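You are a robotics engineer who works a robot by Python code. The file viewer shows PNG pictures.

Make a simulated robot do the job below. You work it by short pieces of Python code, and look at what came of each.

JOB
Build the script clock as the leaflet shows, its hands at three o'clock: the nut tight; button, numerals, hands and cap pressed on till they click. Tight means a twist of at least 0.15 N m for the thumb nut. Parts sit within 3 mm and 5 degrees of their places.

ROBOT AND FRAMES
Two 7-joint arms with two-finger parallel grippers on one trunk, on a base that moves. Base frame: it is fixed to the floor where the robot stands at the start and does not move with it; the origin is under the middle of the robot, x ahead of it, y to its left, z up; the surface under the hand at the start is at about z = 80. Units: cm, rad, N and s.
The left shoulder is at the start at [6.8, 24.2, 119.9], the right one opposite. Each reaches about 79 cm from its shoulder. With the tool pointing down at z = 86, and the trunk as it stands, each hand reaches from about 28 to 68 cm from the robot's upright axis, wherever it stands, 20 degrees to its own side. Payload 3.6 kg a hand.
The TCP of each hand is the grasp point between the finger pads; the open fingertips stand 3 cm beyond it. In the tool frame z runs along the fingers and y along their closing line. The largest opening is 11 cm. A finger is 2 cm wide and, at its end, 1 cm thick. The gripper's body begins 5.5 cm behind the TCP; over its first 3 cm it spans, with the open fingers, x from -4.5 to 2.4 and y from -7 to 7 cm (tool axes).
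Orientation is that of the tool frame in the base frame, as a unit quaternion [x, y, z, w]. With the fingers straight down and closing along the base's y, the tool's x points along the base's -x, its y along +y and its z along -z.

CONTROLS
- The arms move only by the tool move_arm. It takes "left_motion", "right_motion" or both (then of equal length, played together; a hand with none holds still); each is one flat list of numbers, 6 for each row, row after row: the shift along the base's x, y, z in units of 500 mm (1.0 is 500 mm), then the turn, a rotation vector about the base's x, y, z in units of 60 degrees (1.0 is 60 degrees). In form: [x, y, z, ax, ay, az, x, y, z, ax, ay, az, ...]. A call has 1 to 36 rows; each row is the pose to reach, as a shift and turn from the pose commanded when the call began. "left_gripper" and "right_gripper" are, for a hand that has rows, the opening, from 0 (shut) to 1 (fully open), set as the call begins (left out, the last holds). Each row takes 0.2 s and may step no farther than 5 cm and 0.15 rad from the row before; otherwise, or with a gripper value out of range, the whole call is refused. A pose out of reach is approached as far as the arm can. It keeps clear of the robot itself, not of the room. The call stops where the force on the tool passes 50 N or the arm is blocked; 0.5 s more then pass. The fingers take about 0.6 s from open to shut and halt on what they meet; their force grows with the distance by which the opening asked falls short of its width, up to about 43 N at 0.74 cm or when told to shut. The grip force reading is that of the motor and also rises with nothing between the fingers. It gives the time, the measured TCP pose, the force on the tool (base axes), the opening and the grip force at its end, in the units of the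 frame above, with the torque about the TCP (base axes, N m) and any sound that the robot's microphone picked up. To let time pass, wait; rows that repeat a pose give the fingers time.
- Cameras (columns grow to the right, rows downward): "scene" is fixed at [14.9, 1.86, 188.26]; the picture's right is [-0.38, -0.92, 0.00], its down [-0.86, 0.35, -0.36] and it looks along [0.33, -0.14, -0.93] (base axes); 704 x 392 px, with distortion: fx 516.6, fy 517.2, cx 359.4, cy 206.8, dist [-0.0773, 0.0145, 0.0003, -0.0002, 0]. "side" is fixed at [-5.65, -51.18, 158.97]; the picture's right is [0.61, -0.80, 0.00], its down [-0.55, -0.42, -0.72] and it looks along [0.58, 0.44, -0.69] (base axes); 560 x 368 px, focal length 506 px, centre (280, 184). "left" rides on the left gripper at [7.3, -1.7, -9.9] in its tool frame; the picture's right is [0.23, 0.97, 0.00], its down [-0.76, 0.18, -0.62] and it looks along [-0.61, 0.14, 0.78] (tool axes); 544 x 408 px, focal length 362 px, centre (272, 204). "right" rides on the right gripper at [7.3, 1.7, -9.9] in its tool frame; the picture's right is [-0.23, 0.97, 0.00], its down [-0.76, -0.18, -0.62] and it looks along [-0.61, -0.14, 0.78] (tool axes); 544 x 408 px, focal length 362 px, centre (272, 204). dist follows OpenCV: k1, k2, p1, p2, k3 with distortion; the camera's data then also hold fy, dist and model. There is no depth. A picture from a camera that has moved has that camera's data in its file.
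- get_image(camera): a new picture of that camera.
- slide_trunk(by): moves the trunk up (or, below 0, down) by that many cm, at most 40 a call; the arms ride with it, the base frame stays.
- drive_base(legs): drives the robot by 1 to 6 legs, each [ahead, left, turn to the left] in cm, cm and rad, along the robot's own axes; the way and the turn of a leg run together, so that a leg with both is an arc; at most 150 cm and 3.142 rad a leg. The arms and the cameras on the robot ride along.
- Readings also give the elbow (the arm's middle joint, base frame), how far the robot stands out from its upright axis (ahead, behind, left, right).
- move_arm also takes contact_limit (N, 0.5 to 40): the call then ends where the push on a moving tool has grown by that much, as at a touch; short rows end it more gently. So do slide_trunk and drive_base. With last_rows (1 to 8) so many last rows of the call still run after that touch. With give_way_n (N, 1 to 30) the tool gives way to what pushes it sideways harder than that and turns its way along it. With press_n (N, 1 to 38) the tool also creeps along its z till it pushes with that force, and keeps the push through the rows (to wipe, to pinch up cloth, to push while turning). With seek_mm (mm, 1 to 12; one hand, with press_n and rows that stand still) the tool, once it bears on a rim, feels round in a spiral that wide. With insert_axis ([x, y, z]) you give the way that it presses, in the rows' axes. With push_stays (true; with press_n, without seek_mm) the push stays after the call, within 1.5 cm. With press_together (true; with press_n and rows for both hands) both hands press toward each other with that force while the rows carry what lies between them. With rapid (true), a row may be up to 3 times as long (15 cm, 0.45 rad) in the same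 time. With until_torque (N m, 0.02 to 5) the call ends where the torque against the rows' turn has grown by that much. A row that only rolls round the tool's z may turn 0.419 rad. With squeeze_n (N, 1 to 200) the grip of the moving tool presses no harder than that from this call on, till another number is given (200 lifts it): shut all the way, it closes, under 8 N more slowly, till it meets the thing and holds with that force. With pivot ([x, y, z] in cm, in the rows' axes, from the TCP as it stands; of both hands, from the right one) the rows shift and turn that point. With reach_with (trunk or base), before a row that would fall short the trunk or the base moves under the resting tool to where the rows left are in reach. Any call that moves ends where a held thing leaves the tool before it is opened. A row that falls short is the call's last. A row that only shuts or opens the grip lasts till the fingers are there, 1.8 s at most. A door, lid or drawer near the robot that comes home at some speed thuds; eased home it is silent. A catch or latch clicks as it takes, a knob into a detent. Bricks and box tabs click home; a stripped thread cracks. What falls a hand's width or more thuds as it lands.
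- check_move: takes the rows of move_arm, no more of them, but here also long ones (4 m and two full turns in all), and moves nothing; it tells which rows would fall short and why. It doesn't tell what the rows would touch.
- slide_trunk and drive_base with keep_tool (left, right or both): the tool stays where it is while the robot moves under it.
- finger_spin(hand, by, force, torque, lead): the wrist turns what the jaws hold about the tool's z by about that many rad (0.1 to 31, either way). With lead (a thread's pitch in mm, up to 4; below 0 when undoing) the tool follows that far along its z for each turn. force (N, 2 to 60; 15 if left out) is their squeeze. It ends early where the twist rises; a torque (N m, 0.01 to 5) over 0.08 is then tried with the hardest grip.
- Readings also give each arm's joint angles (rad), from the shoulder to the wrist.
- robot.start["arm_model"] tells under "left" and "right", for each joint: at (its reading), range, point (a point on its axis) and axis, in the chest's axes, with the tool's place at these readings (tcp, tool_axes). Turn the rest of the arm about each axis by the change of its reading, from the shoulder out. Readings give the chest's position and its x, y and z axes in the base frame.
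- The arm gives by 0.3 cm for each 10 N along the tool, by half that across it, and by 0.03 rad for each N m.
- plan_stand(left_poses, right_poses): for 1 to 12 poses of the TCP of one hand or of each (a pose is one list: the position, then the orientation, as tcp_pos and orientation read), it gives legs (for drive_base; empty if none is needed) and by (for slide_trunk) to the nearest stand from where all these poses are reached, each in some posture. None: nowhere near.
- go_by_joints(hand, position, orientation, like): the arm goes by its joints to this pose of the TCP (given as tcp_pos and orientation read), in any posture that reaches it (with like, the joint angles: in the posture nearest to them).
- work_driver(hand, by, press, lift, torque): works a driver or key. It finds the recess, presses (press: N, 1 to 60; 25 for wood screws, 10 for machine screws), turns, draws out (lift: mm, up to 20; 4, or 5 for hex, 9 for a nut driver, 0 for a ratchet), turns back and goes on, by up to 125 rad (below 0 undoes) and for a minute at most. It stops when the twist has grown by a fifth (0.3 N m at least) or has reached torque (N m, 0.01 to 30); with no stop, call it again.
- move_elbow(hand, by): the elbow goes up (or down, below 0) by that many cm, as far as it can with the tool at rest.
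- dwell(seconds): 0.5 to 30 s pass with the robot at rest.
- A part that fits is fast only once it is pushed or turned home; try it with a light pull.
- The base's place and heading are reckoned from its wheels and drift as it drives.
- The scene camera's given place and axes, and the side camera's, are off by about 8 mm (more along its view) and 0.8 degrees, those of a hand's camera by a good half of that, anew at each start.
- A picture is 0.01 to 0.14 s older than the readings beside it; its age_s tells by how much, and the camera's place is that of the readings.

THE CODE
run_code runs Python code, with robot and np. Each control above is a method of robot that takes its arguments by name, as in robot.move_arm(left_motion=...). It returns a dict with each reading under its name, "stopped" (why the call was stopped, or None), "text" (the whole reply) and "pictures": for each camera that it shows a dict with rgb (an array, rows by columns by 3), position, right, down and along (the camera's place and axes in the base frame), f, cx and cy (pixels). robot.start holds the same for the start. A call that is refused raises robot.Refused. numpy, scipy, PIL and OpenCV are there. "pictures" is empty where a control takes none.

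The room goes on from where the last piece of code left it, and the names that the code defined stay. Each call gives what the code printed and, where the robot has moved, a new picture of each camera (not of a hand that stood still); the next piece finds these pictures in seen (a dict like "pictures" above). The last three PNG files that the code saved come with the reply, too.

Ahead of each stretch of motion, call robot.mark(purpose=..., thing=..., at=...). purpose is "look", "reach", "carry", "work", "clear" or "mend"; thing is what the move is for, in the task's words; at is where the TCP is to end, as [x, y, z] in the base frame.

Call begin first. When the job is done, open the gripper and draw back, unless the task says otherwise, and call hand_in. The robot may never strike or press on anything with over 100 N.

Request:
begin()

```text
The code runs in /workdir/runs/start0.
time_s: 0.0
left_tcp_pos: [34.64, -2.58, 114.72]
left_orientation: [0.0, 1.0, -0.001, -0.001]
left_contact_force: [0.1, -0.4, -0.4]
left_moment: [0.0, 0.0, 0.03]
left_grip_width: 11.02
left_gripper_force: 0.0
left_joint angles: [2.222, 0.162, -1.62, 1.836, -1.623, 1.782, -2.058]
left_elbow: [34.31, 26.62, 135.29]
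right_tcp_pos: [38.39, -43.95, 114.68]
right_orientation: [-0.002, 1.0, -0.001, 0.0]
right_contact_force: [-0.8, 0.0, -0.3]
right_moment: [-0.01, 0.02, 0.01]
right_grip_width: 11.0
right_gripper_force: 0.1
right_joint angles: [1.749, 1.405, -1.154, 1.897, 2.861, -2.674, 1.653]
right_elbow: [14.56, -54.56, 121.32]
trunk travel left (down, up): [-31.5, 44.9]
robot x, y, heading: [-0.17, 0.31, 0.003]
stands out: [43.4, 27.2, 31.6, 61.1]
chest position: [4.86, -0.02, 120.19]
chest axes: [[0.9908, 0.0, -0.1351], [0.0, 1.0, 0.0002], [0.1351, -0.0002, 0.9908]]
at 0 s; pictures: scene, right, left, side
```

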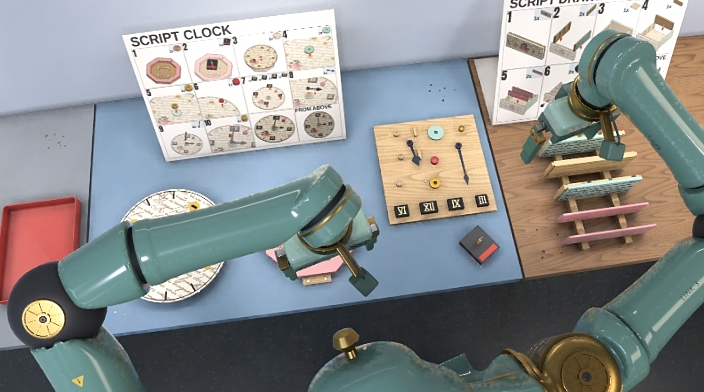

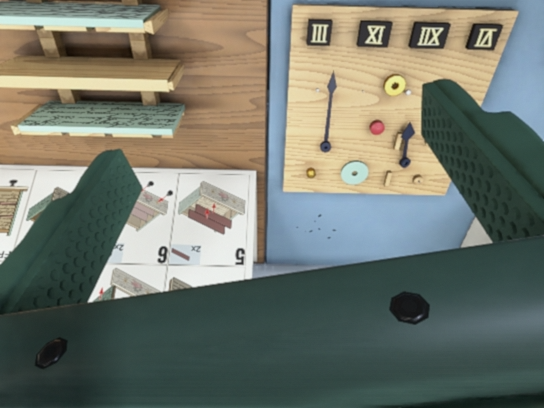

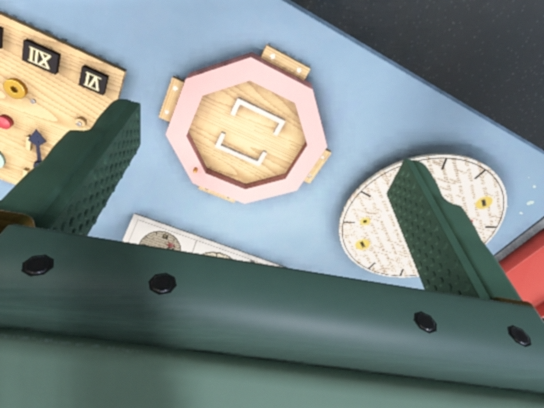

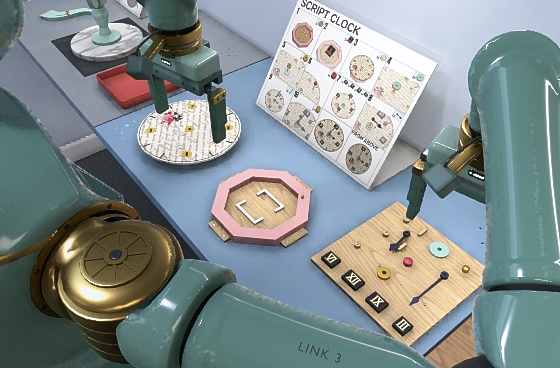

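```python
import cv2, os
from PIL import Image
print(robot.start.keys())
P=robot.start['pictures']
for k,v in P.items():
    print(k,{a:(b if a!='rgb' else b.shape) for a,b in v.items()})
def crop(p,x0,y0,x1,y1,s,name):
    im=Image.fromarray(p['rgb'][y0:y1,x0:x1]).resize((int((x1-x0)*s),int((y1-y0)*s)),Image.LANCZOS)
    im.save(name); return im
crop(P['scene'],110,0,360,170,5,'a.png')
crop(P['side'],245,0,440,195,5,'b.png')
print(os.getcwd(), os.listdir('.'))
print(robot.start['arm_model'])
```

```text
dict_keys(['stopped', 'text', 'time_s', 'left_tcp_pos', 'left_orientation', 'left_contact_force', 'left_moment', 'left_grip_width', 'left_gripper_force', 'left_joint angles', 'left_elbow', 'right_tcp_pos', 'right_orientation', 'right_contact_force', 'right_moment', 'right_grip_width', 'right_gripper_force', 'right_joint angles', 'right_elbow', 'trunk travel left (down, up)', 'robot x, y, heading', 'stands out', 'chest position', 'chest axes', 'pictures', 'arm_model'])
scene {'position': array([ 14.9 ,   1.86, 188.26]), 'right': array([-0.3808, -0.9247,  0.    ]), 'down': array([-0.862 ,  0.355 , -0.3619]), 'along': array([ 0.3346, -0.1378, -0.9322]), 'f': 516.6, 'cx': 359.4, 'cy': 206.8, 'fy': 517.2, 'dist': array([-0.0773,  0.0145,  0.0003, -0.0002,  0.    ]), 'model': 'radial', 'age_s': 0.118, 'rgb': (392, 704, 3)}
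right {'position': array([ 31.24, -42.29, 124.68]), 'right': array([ 2.254e-01,  9.743e-01, -1.000e-04]), 'down': array([ 0.7628, -0.1764,  0.6221]), 'along': array([ 0.606 , -0.1403, -0.7829]), 'f': 362.2, 'cx': 272.0, 'cy': 204.0, 'age_s': 0.117, 'rgb': (408, 544, 3)}
left {'position': array([ 27.5 ,  -4.19, 124.62]), 'right': array([-0.2293,  0.9733,  0.0031]), 'down': array([0.7614, 0.1774, 0.6236]), 'along': array([ 0.6065,  0.1453, -0.7817]), 'f': 362.2, 'cx': 272.0, 'cy': 204.0, 'age_s': 0.129, 'rgb': (408, 544, 3)}
side {'position': array([ -5.65, -51.18, 158.97]), 'right': array([ 0.6058, -0.7956,  0.    ]), 'down': array([-0.5497, -0.4186, -0.7229]), 'along': array([ 0.5751,  0.4379, -0.691 ]), 'f': 505.5, 'cx': 280.0, 'cy': 184.0, 'age_s': 0.11, 'rgb': (368, 560, 3)}
/workdir/runs/start0 ['now.json', '.link', '.new', 'a.png', '.mark', '.shown', 'printed.txt', 'pics', 'b.png']
{'left': {'at': [2.22111, 0.16232, -1.62054, 1.83678, -1.62351, 1.78285, -2.05687], 'range': [[-1.15192, 2.96706], [-0.40143, 2.56563], [-2.56563, 2.56563], [0.03491, 2.51327], [-2.86234, 2.86234], [-2.86234, 2.86234], [-3.00197, 3.00197]], 'point': [[1.94, 17.39, 0.02], [1.94, 24.2, 0.02], [9.29, 25.71, 5.61], [26.9, 26.37, 18.84], [28.74, 16.91, 19.64], [27.69, -2.55, 17.66], [28.43, -2.55, 12.21]], 'axis': [[0.0, -1.0, 0.0002], [-0.6058, 0.0002, 0.7956], [-0.7851, -0.1616, -0.5979], [0.5987, 0.0488, -0.7995], [0.0535, 0.9935, 0.1007], [0.6905, 0.4056, 0.5989], [-0.1349, -0.0002, 0.9909]], 'slides': [False, False, False, False, False, False, False], 'tcp': [30.26, -2.54, -1.16], 'tool_axes': [[-0.9909, -0.0015, -0.1349], [-0.0015, 1.0, 0.0], [0.1349, 0.0002, -0.9909]]}, 'right': {'at': [1.74899, 1.40516, -1.15349, 1.89682, 2.8599, -2.67315, 1.65318], 'range': [[-1.15192, 2.96706], [-0.40143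, 2.56563], [-2.56563, 2.56563], [0.03491, 2.51327], [-2.86234, 2.86234], [-2.86234, 2.86234], [-3.00197, 3.00197]], 'point': [[1.94, -17.34, 0.02], [1.94, -24.15, 0.03], [3.46, -33.38, 0.3], [9.38, -54.48, 2.58], [17.23, -52.84, 7.98], [31.33, -43.85, 18.16], [32.08, -43.86, 12.71]], 'axis': [[0.0, -1.0, 0.0002], [0.1778, -0.0002, -0.9841], [0.1621, -0.9863, 0.0295], [-0.556, -0.0666, 0.8285], [0.7204, 0.4586, 0.5203], [0.9226, 0.0715, -0.3791], [0.1351, -0.0014, -0.9908]], 'slides': [False, False, False, False, False, False, False], 'tcp': [33.9, -43.88, -0.66], 'tool_axes': [[-0.9908, -0.0011, -0.1351], [-0.0009, 1.0, -0.0016], [0.1351, -0.0014, -0.9908]]}}
at 0 s; pictures: a.png, b.png
```

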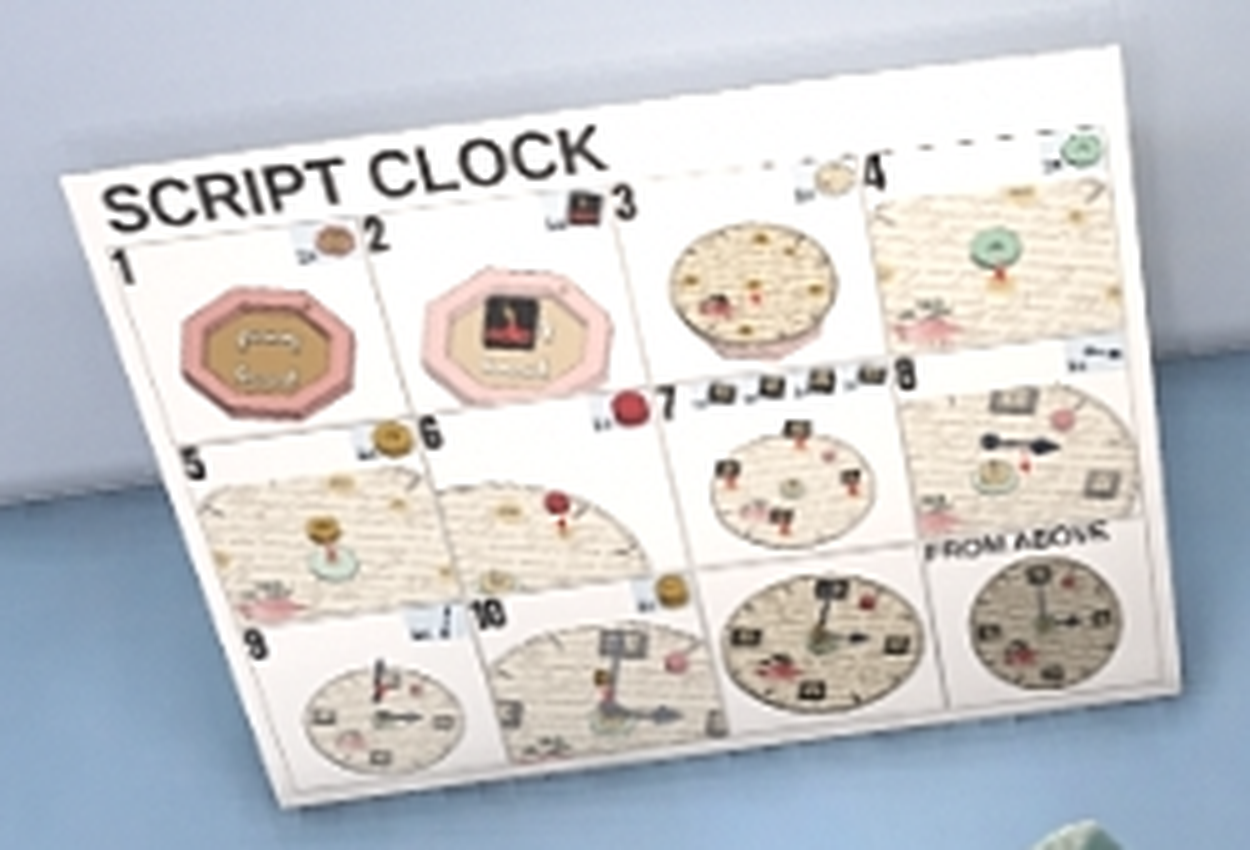

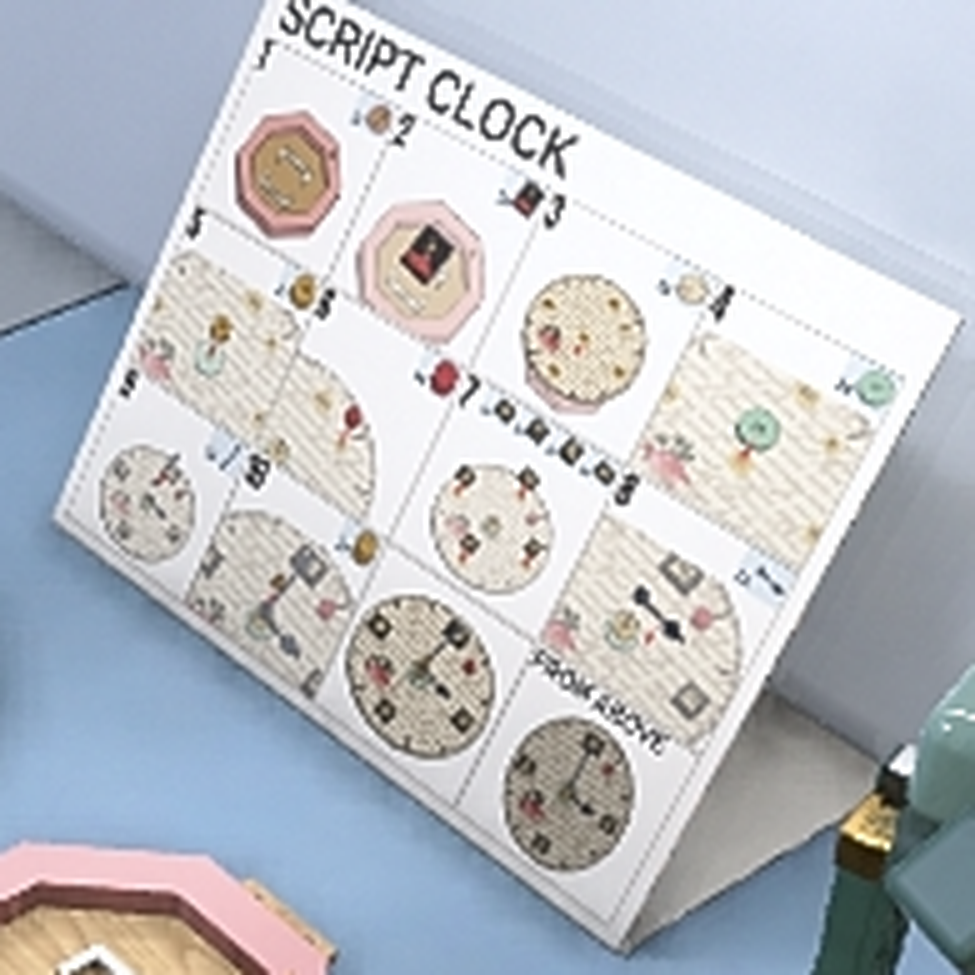

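```python
crop(P['scene'],360,100,530,280,6,'a.png')
crop(P['side'],300,190,500,368,6,'b.png')
crop(P['right'],270,0,530,210,5,'c.png')
```

```text
at 0 s; pictures: a.png, b.png, c.png
```

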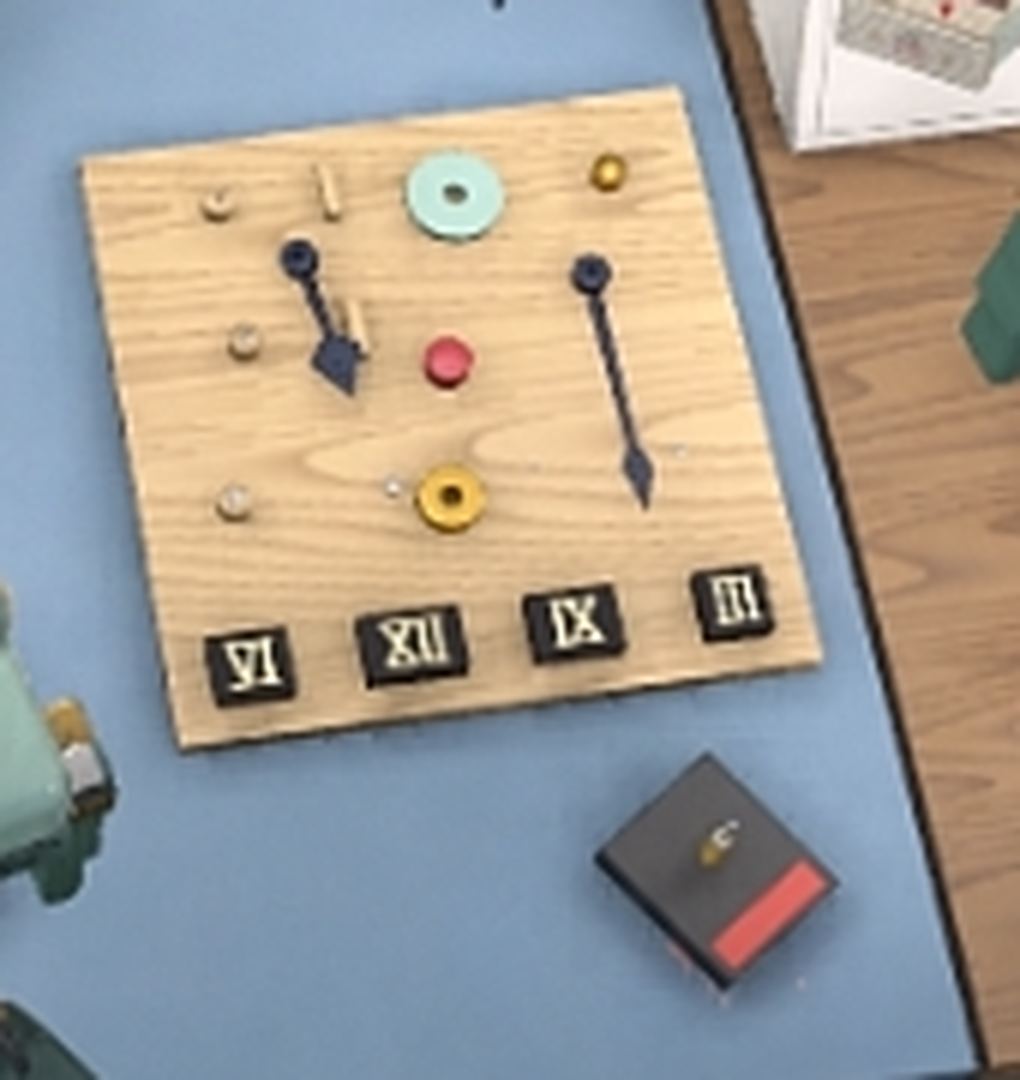

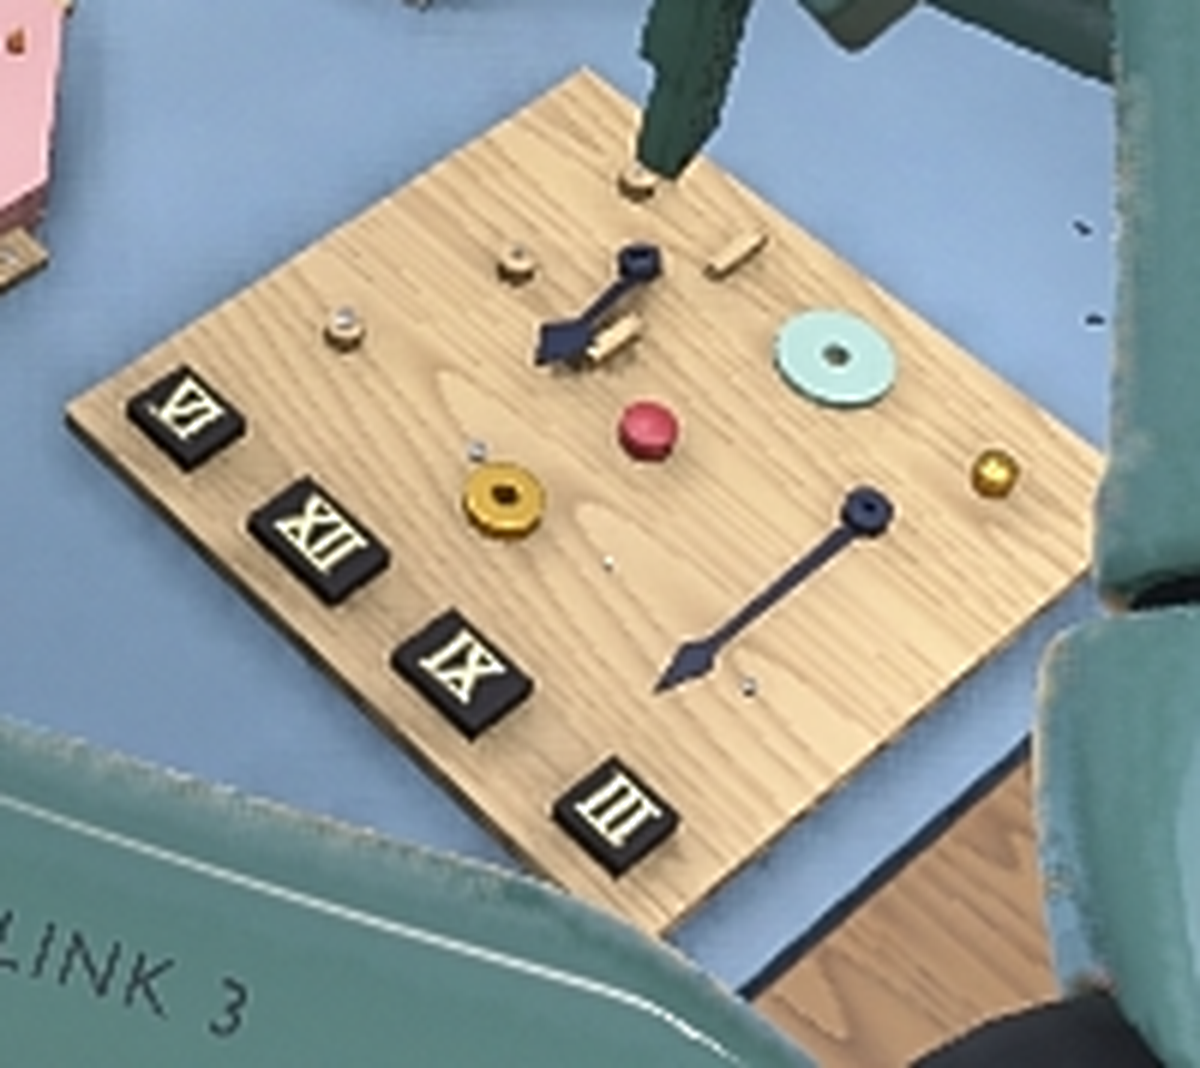

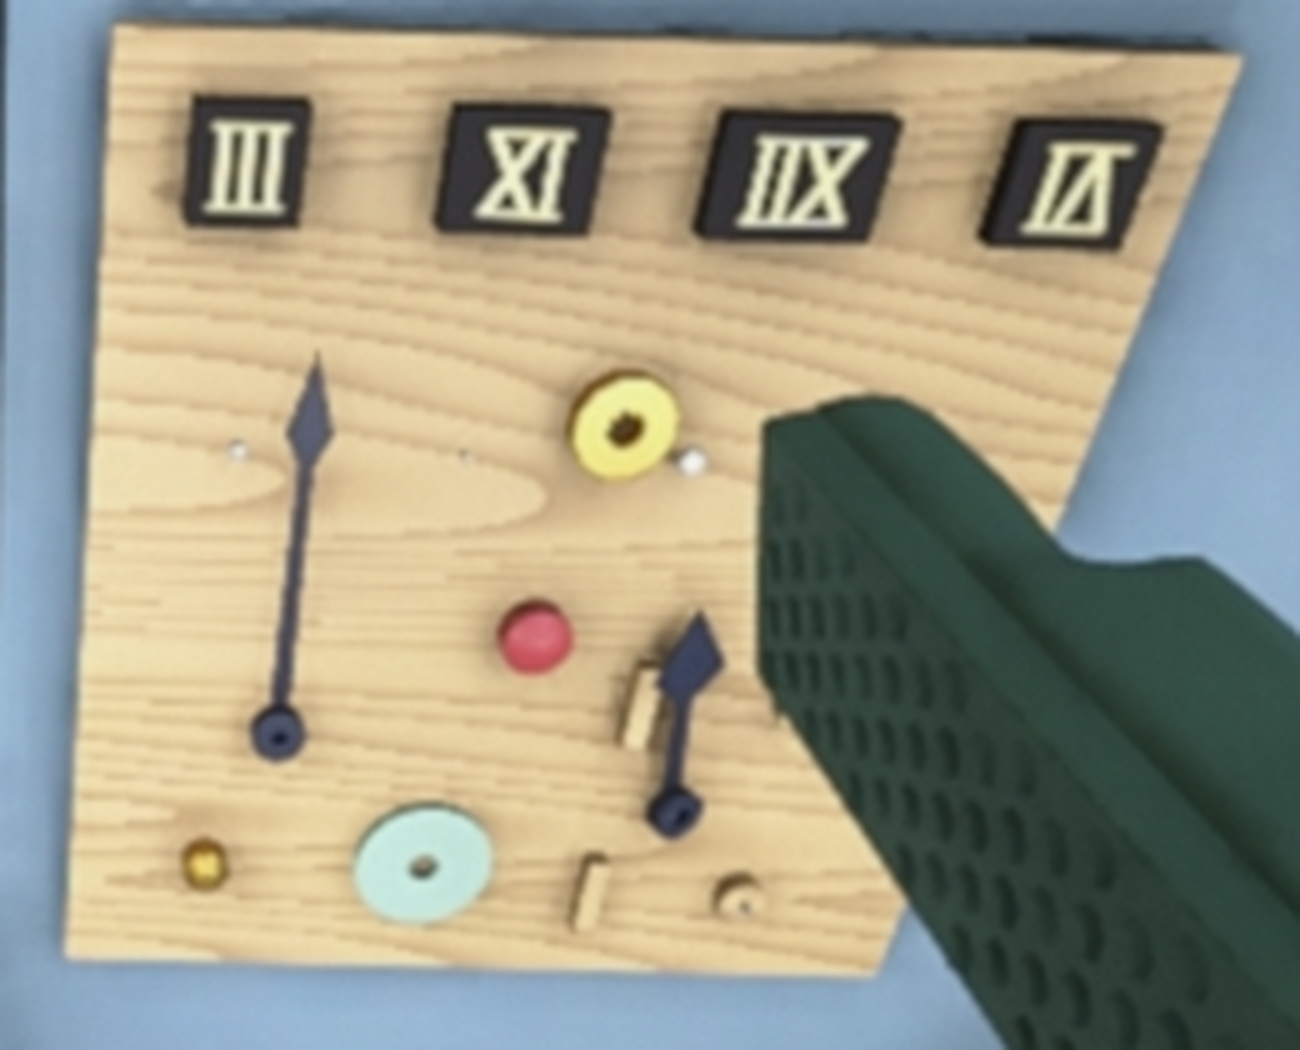

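```python
crop(P['left'],140,30,350,220,5,'a.png')
crop(P['side'],120,80,330,260,6,'b.png')
crop(P['left'],320,130,530,300,5,'c.png')
```

```text
at 0 s; pictures: a.png, b.png, c.png
```

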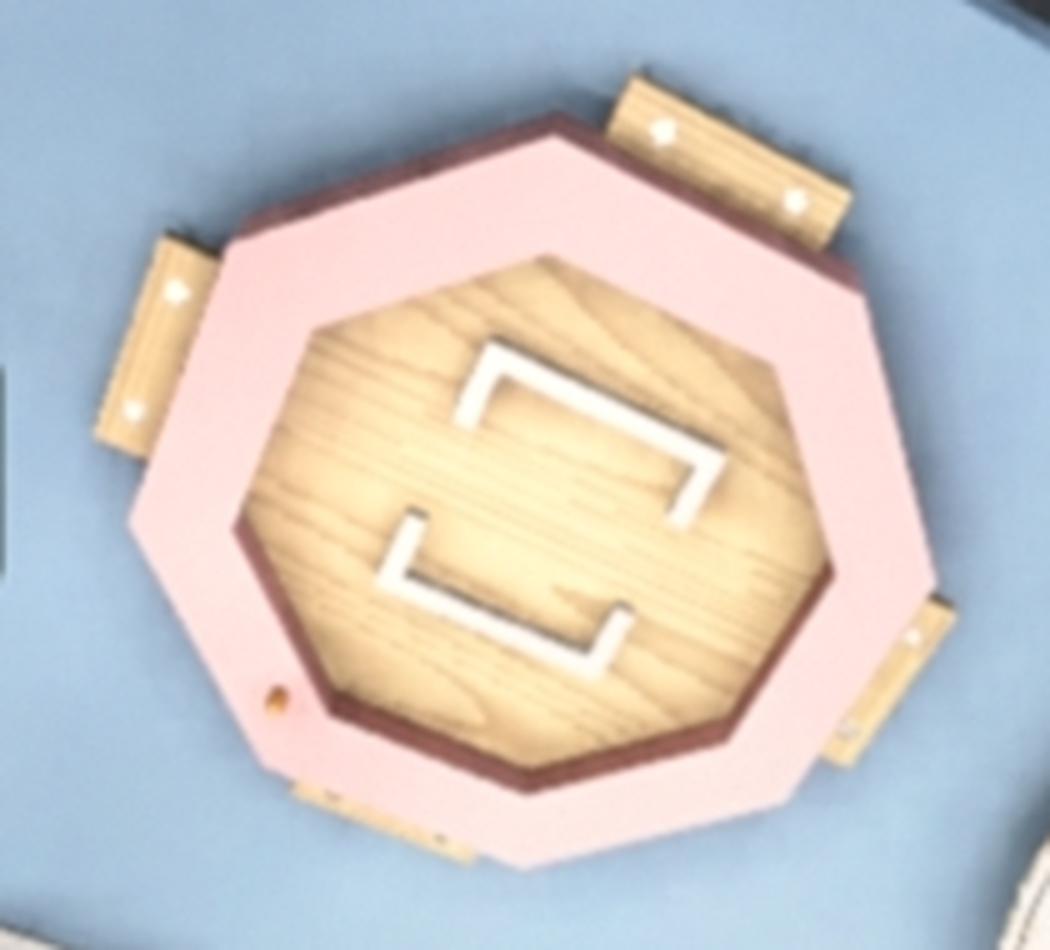

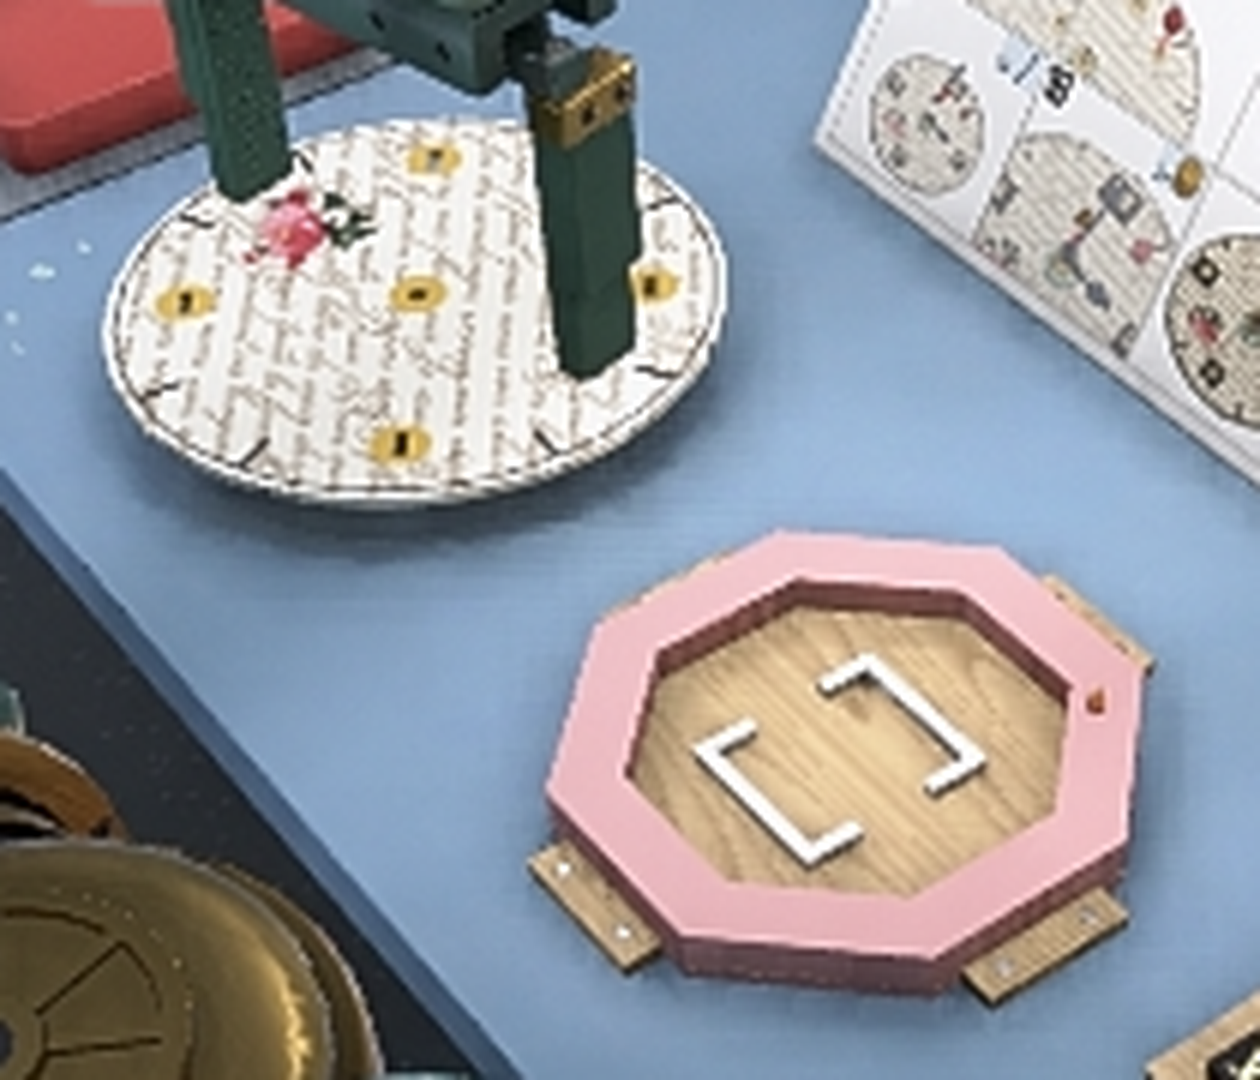

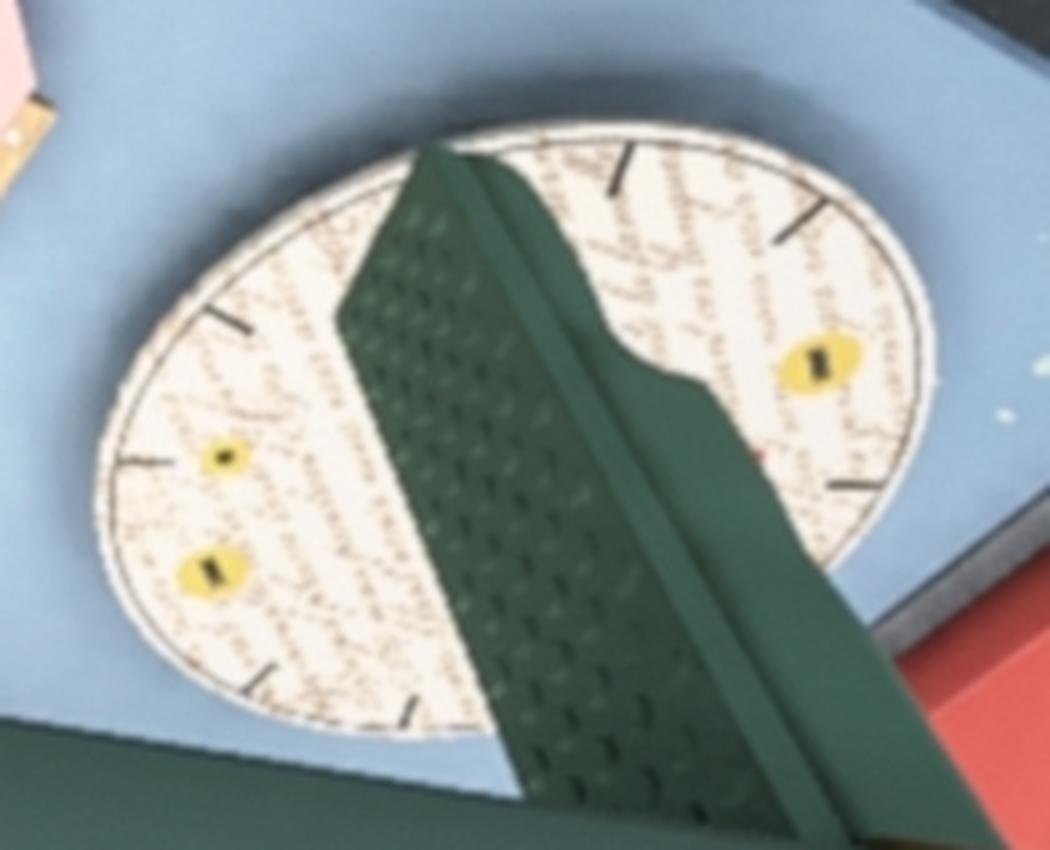

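```python
from scipy.spatial.transform import Rotation as Rot
from scipy.optimize import least_squares
from PIL import ImageDraw
np.set_printoptions(precision=3,suppress=True,linewidth=150)
def camR(p):
    M=np.array([p['right'],p['down'],p['along']],float)
    U,S,Vt=np.linalg.svd(M); return U@Vt
def proj(p,X):
    X=np.asarray(X,float); c=(X-p['position'])@camR(p).T
    x=c[...,0]/c[...,2]; y=c[...,1]/c[...,2]
    if 'dist' in p:
        k1,k2,p1,p2,k3=p['dist']; r2=x*x+y*y
        d=1+k1*r2+k2*r2*r2+k3*r2**3
        x,y=x*d+2*p1*x*y+p2*(r2+2*x*x), y*d+p1*(r2+2*y*y)+2*p2*x*y
    return np.stack([p['f']*x+p['cx'],p.get('fy',p['f'])*y+p['cy']],-1)
def ray(p,u,v):
    x=(u-p['cx'])/p['f']; y=(v-p['cy'])/p.get('fy',p['f'])
    if 'dist' in p:
        k1,k2,p1,p2,k3=p['dist']; x0,y0=x,y
        for _ in range(20):
            r2=x*x+y*y; d=1+k1*r2+k2*r2*r2+k3*r2**3
            x=(x0-2*p1*x*y-p2*(r2+2*x*x))/d; y=(y0-p1*(r2+2*y*y)-2*p2*x*y)/d
    d=np.array([x,y,1.])@camR(p); return d/np.linalg.norm(d)
def hit(p,u,v,z):
    d=ray(p,u,v); return p['position']+d*(z-p['position'][2])/d[2]
def tri(obs):
    A=np.zeros((3,3));b=np.zeros(3)
    for p,u,v in obs:
        d=ray(p,u,v); M=np.eye(3)-np.outer(d,d); A+=M; b+=M@p['position']
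    X=np.linalg.solve(A,b)
    return X,[np.round(proj(p,X)-[u,v],1) for p,u,v in obs]
# pixel convention: continuous coords, pixel (i) centre at i+0.5
def ortho(p,cx,cy,z,half,res=800,name=None,grid=None,ang=0.):
    # up = +x, left = +y
    s=(np.arange(res)+0.5)/res*2*half-half
    A,B=np.meshgrid(-s,-s,indexing='ij')
    ca,sa=np.cos(ang),np.sin(ang)
    X=np.stack([cx+A*ca-B*sa,cy+A*sa+B*ca,np.full_like(A,z)],-1)
    uv=(proj(p,X)-0.5).astype(np.float32)
    im=cv2.remap(p['rgb'],uv[...,0],uv[...,1],cv2.INTER_CUBIC)
    im=Image.fromarray(im)
    if grid:
        d=ImageDraw.Draw(im,'RGBA')
        ox,oy=(cx,cy) if ang==0 else (0,0)
        for g in np.arange(np.ceil((ox-half)/grid),np.floor((ox+half)/grid)+1)*grid:
            r=(ox+half-g)/(2*half)*res; d.line([(0,r),(res,r)],fill=(255,0,0,70)); d.text((2,r),f'{g:g}',fill=(255,0,0,255))
        for g in np.arange(np.ceil((oy-half)/grid),np.floor((oy+half)/grid)+1)*grid:
            r=(oy+half-g)/(2*half)*res; d.line([(r,0),(r,res)],fill=(255,0,0,70)); d.text((r+2,2),f'{g:g}',fill=(255,0,0,255))
    if name: im.save(name)
    return im
def hcat(ims,name):
    W=sum(i.width for i in ims);H=max(i.height for i in ims)
    o=Image.new('RGB',(W,H));x=0
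    for i in ims: o.paste(i,(x,0));x+=i.width
    o.save(name)
ortho(P['scene'],45,-5,80,50,1100,'a.png',5)
ortho(P['side'],45,-5,80,50,1100,'b.png',5)
hcat([ortho(P['left'],45,5,80,35,800,None,5),ortho(P['right'],45,-25,80,35,800,None,5)],'c.png')
```

```text
at 0 s; pictures: a.png, b.png, c.png
```

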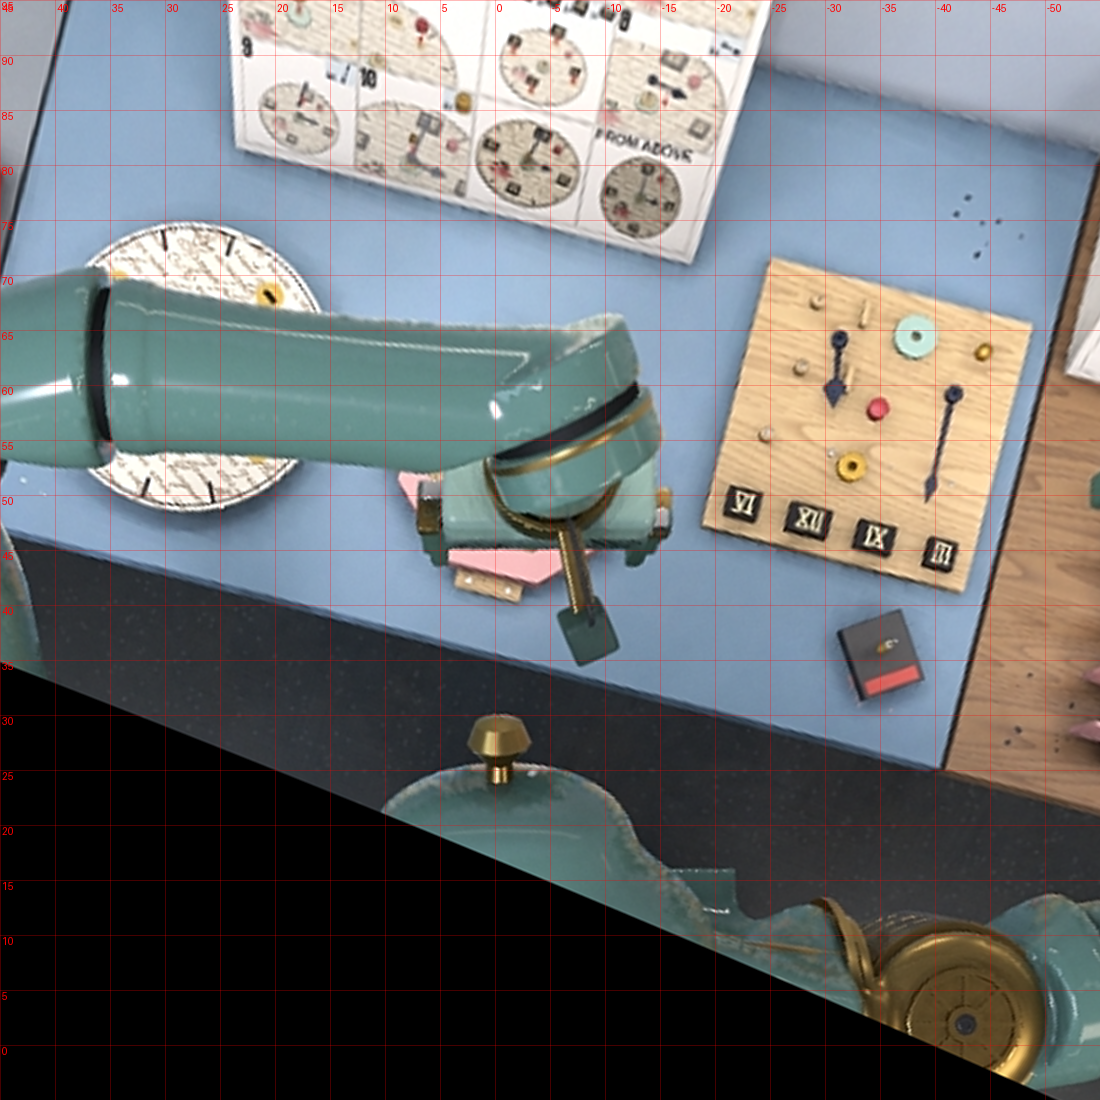

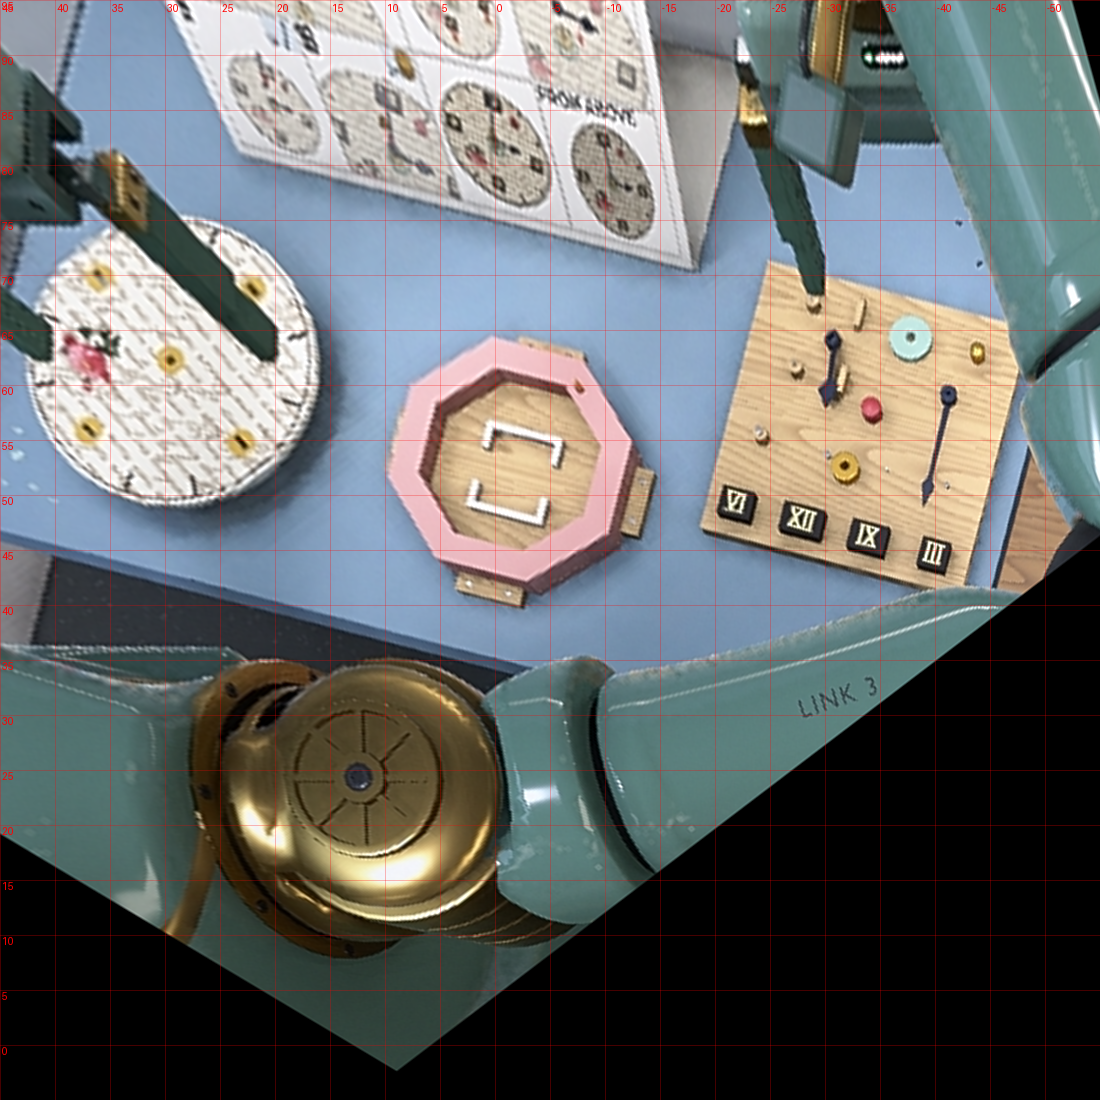

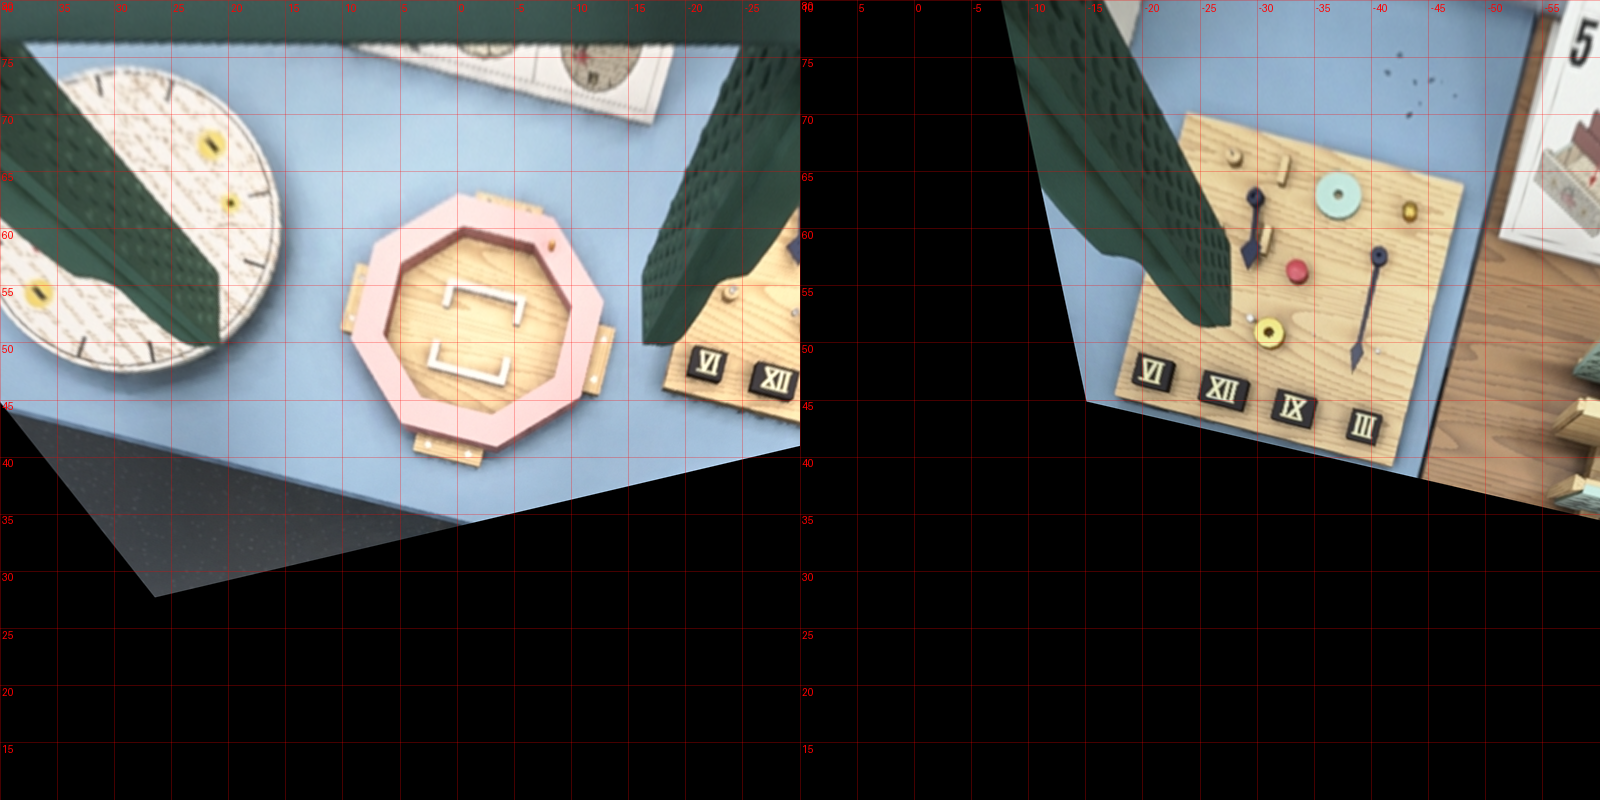

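```python
print(robot.start['right_tcp_pos'],robot.start['right_orientation'],robot.start['right_joint angles'])
def cz(x0,y0,s): return lambda u,v:(x0+u/s,y0+v/s)
sc=cz(360,100,6); sd=cz(300,190,6); rr=cz(270,0,5); ll=cz(140,30,5); sd2=cz(120,80,6); ll2=cz(320,130,5)
O={}
def add(n,**k):
    O.setdefault(n,{}).update(k)
add('bTL',scene=sc(80,160),side=sd(585,68),right=rr(877,975))
add('bTR',scene=sc(680,87),right=rr(65,958))
add('bBR',scene=sc(822,660),right=rr(113,24))
add('bBL',scene=sc(183,746),side=sd(66,412),right=rr(1243,58))
add('washer',scene=sc(455,193),side=sd(836,354),right=rr(423,866))
add('nut',scene=sc(452,495),side=sd(504,494),right=rr(626,428))
add('button',scene=sc(450,360),side=sd(649,425),right=rr(537,640))
add('cap',scene=sc(608,171),side=sd(995,470),right=rr(205,866))
add('mhub',scene=sc(591,272),side=sd(868,508),right=rr(279,736))
add('mtip',scene=sc(647,510),side=sd(653,693),right=rr(318,350))
add('hhub',scene=sc(299,257),side=sd(640,258),right=rr(677,815))
add('htip',scene=sc(352,396),side=sd(536,366),right=rr(702,610))
add('VI',scene=sc(252,665),side=sd(186,410),right=rr(1077,189),left=(94,79.5))
add('XII',scene=sc(414,644),side=sd(319,532),right=rr(803,182),left=(40.5,57))
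add('IX',scene=sc(577,621),side=sd(462,667),right=rr(526,175))
add('III',scene=sc(735,601),side=sd(616,807),right=rr(249,168))
for i,(a,b) in enumerate([((864,295),(547,790)),((936,585),(598,625)),((785,803),(778,530)),((525,868),(1000,548)),((265,765),(1143,672)),((129,520),(1127,842)),((232,241),(935,960)),((556,133),(682,935))]):
    add(f'c{i}',left=ll(*a),side=sd2(*b))
add('peg',left=ll(276,705),side=sd2(1097,695))
add('s1',left=ll(795,201),side=sd2(564,868)); add('s2',left=ll(663,131),side=sd2(624,932))
add('s3',left=ll(175,291),side=sd2(1005,966)); add('s4',left=ll(133,410),side=sd2(1089,916))
add('k0',left=ll(727,460),side=sd2(694,747)); add('k1',left=ll(491,341),side=sd2(809,866)); add('k2',left=ll(374,581),side=sd2(987,760)); add('k3',left=ll(596,678),side=sd2(868,652))
add('d6',left=ll2(820,364),side=sd2(186,301)); add('d12',left=ll2(213,572),side=sd2(653,287),scene=(194.3,206.5))
def corr(p,c):
    q=dict(p); R=camR(p); R2=Rot.from_rotvec(c[3:]).as_matrix().T@R
    q['position']=p['position']+c[:3]@R; q['right'],q['down'],q['along']=R2; return q
cams=['scene','side','left','right']; names=list(O)
X0=np.array([tri([(P[c],*uv) for c,uv in O[n].items()])[0] for n in names])
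def res(x):
    C=x[:24].reshape(4,6); X=x[24:].reshape(-1,3); r=[]
    Q={c:corr(P[c],C[i]) for i,c in enumerate(cams)}
    for j,n in enumerate(names):
        for c,uv in O[n].items(): r+=list((proj(Q[c],X[j])-uv)/0.4)
    for i,c in enumerate(cams):
        k=1 if i<2 else .55
        r+=list(C[i,:3]/(0.55*k))+list(C[i,3:]/(0.009*k))
    zc=np.array([X[names.index(f'c{i}'),2] for i in range(8)]); r+=list((zc-zc.mean())/0.03)
    for g in (['bTL','bTR','bBR','bBL'],['VI','XII','IX','III'],['d6','d12'],['s1','s2','s3','s4'],['k0','k1','k2','k3']):
        zc=np.array([X[names.index(n),2] for n in g]); r+=list((zc-zc.mean())/0.03)
    return np.array(r)
s=least_squares(res,np.r_[np.zeros(24),X0.ravel()],loss='soft_l1')
C0=dict(zip(cams,s.x[:24].reshape(4,6))); X1=dict(zip(names,s.x[24:].reshape(-1,3)))
print(C0); print(np.sqrt(np.mean(s.fun**2)))
for n in names: print(n,X1[n])
cc=np.mean([X1[f'c{i}'] for i in range(8)],0); print(cc,[np.round([np.linalg.norm(X1[f'c{i}']-cc),np.degrees(np.arctan2(*(X1[f'c{i}']-cc)[1::-1]))],2) for i in range(8)])
```

```text
[38.39, -43.95, 114.68] [-0.002, 1.0, -0.001, 0.0] [1.749, 1.405, -1.154, 1.897, 2.861, -2.674, 1.653]
{'scene': array([ 0.103,  0.131,  0.036, -0.011,  0.002,  0.   ]), 'side': array([-0.209,  0.707, -0.075,  0.002, -0.006,  0.001]), 'left': array([-0.02 ,  0.194, -0.911,  0.002, -0.004,  0.001]), 'right': array([ 0.12 ,  0.008,  1.053, -0.002, -0.003, -0.004])}
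0.5370534066273545
bTL [ 69.588 -24.592  80.529]
bTR [ 63.594 -48.143  80.53 ]
bBR [ 39.641 -42.036  80.525]
bBL [ 45.673 -18.58   80.527]
washer [ 62.374 -37.515  80.984]
nut [ 50.652 -31.758  81.296]
button [ 55.767 -34.099  81.344]
cap [ 60.929 -43.515  81.108]
mhub [ 57.254 -40.928  81.027]
mtip [ 47.489 -38.616  80.51 ]
hhub [ 62.019 -30.588  81.254]
htip [ 55.858 -29.994  81.27 ]
VI [ 47.372 -22.029  81.296]
XII [ 45.892 -27.908  81.308]
IX [ 44.384 -33.82   81.306]
III [ 42.898 -39.68   81.308]
c0 [42.199  4.371 81.685]
c1 [49.516  8.673 81.682]
c2 [57.582  6.657 81.685]
c3 [61.824 -0.529 81.68 ]
c4 [59.698 -8.682 81.682]
c5 [ 52.514 -12.992  81.68 ]
c6 [ 44.378 -10.942  81.678]
c7 [40.118 -3.752 81.687]
peg [57.01  -8.501 82.45 ]
s1 [40.735  2.282 80.441]
s2 [39.852 -1.26  80.438]
s3 [ 46.447 -12.399  80.439]
s4 [ 49.941 -13.291  80.436]
k0 [47.591  2.305 80.824]
k1 [45.776 -4.413 80.819]
k2 [53.371 -6.391 80.825]
k3 [55.091  0.326 80.828]
d6 [52.969 34.687 82.359]
d12 [65.389 20.079 82.357]
[50.978 -2.15  81.683] [array([ 10.94, 143.4 ]), array([10.92, 97.7 ]), array([11.01, 53.14]), array([10.97,  8.5 ]), array([ 10.9 , -36.84]), array([ 10.95, -81.94]), array([  10.99, -126.9 ]), array([  10.98, -171.6 ])]
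at 0 s; pictures: none, as the robot has not moved
```

```python
def Rdown(yaw):  # yaw deg: 0 = start orientation
    return Rot.from_euler('z',yaw,degrees=True)*Rot.from_quat([0,1,0,0])
def pose(x,y,z,yaw): return [x,y,z]+list(map(float,Rdown(yaw).as_quat()))
D0=np.array([59.2,27.4]); Cc=np.array([51,-2.15])
def u(a): return np.array([np.cos(np.radians(a)),np.sin(np.radians(a))])
for phi in (70,80,90,100):
    # tool +x outward => yaw = direction looking inward
    Rp=[pose(*(D0-13*u(phi)),84.5,phi),pose(*(D0-13*u(phi)),91,phi),pose(*(Cc-13*u(phi+35)),84,phi+35),pose(33,-35,83.5,17),pose(51,-2,84,-14),pose(62.4,-37.5,83.7,-14),pose(61,-43.5,83.7,-14),pose(60.3,-4.5,85,-14)]
    Lp=[pose(*(D0+13*u(phi)),84.5,phi-180),pose(*(Cc+13*u(phi+35)),84,phi+35-180)]
    r=robot.plan_stand(left_poses=Lp,right_poses=Rp); print(phi,{k:v for k,v in r.items() if k!='pictures'})
r=robot.plan_stand(right_poses=Rp[3:]); print(r['text'])
```

```text
70 {'stopped': None, 'text': 'legs: [[15.0, 7.5, 0.0]]\nby: 0.0', 'legs': [[15.0, 7.5, 0.0]], 'by': 0.0}
80 {'stopped': None, 'text': 'legs: [[15.0, 7.5, 0.0]]\nby: 0.0', 'legs': [[15.0, 7.5, 0.0]], 'by': 0.0}
90 {'stopped': None, 'text': 'legs: [[15.0, 7.5, 0.0], [0.0, 0.0, 0.262]]\nby: 0.0', 'legs': [[15.0, 7.5, 0.0], [0.0, 0.0, 0.262]], 'by': 0.0}
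100 {'stopped': None, 'text': 'legs: [[7.5, 7.5, 0.0], [0.0, 0.0, 0.262]]\nby: -10.0', 'legs': [[7.5, 7.5, 0.0], [0.0, 0.0, 0.262]], 'by': -10.0}
legs: [[7.5, 0.0, 0.0], [0.0, 0.0, 0.262]]
by: 0.0
at 0 s; pictures: scene, side
```

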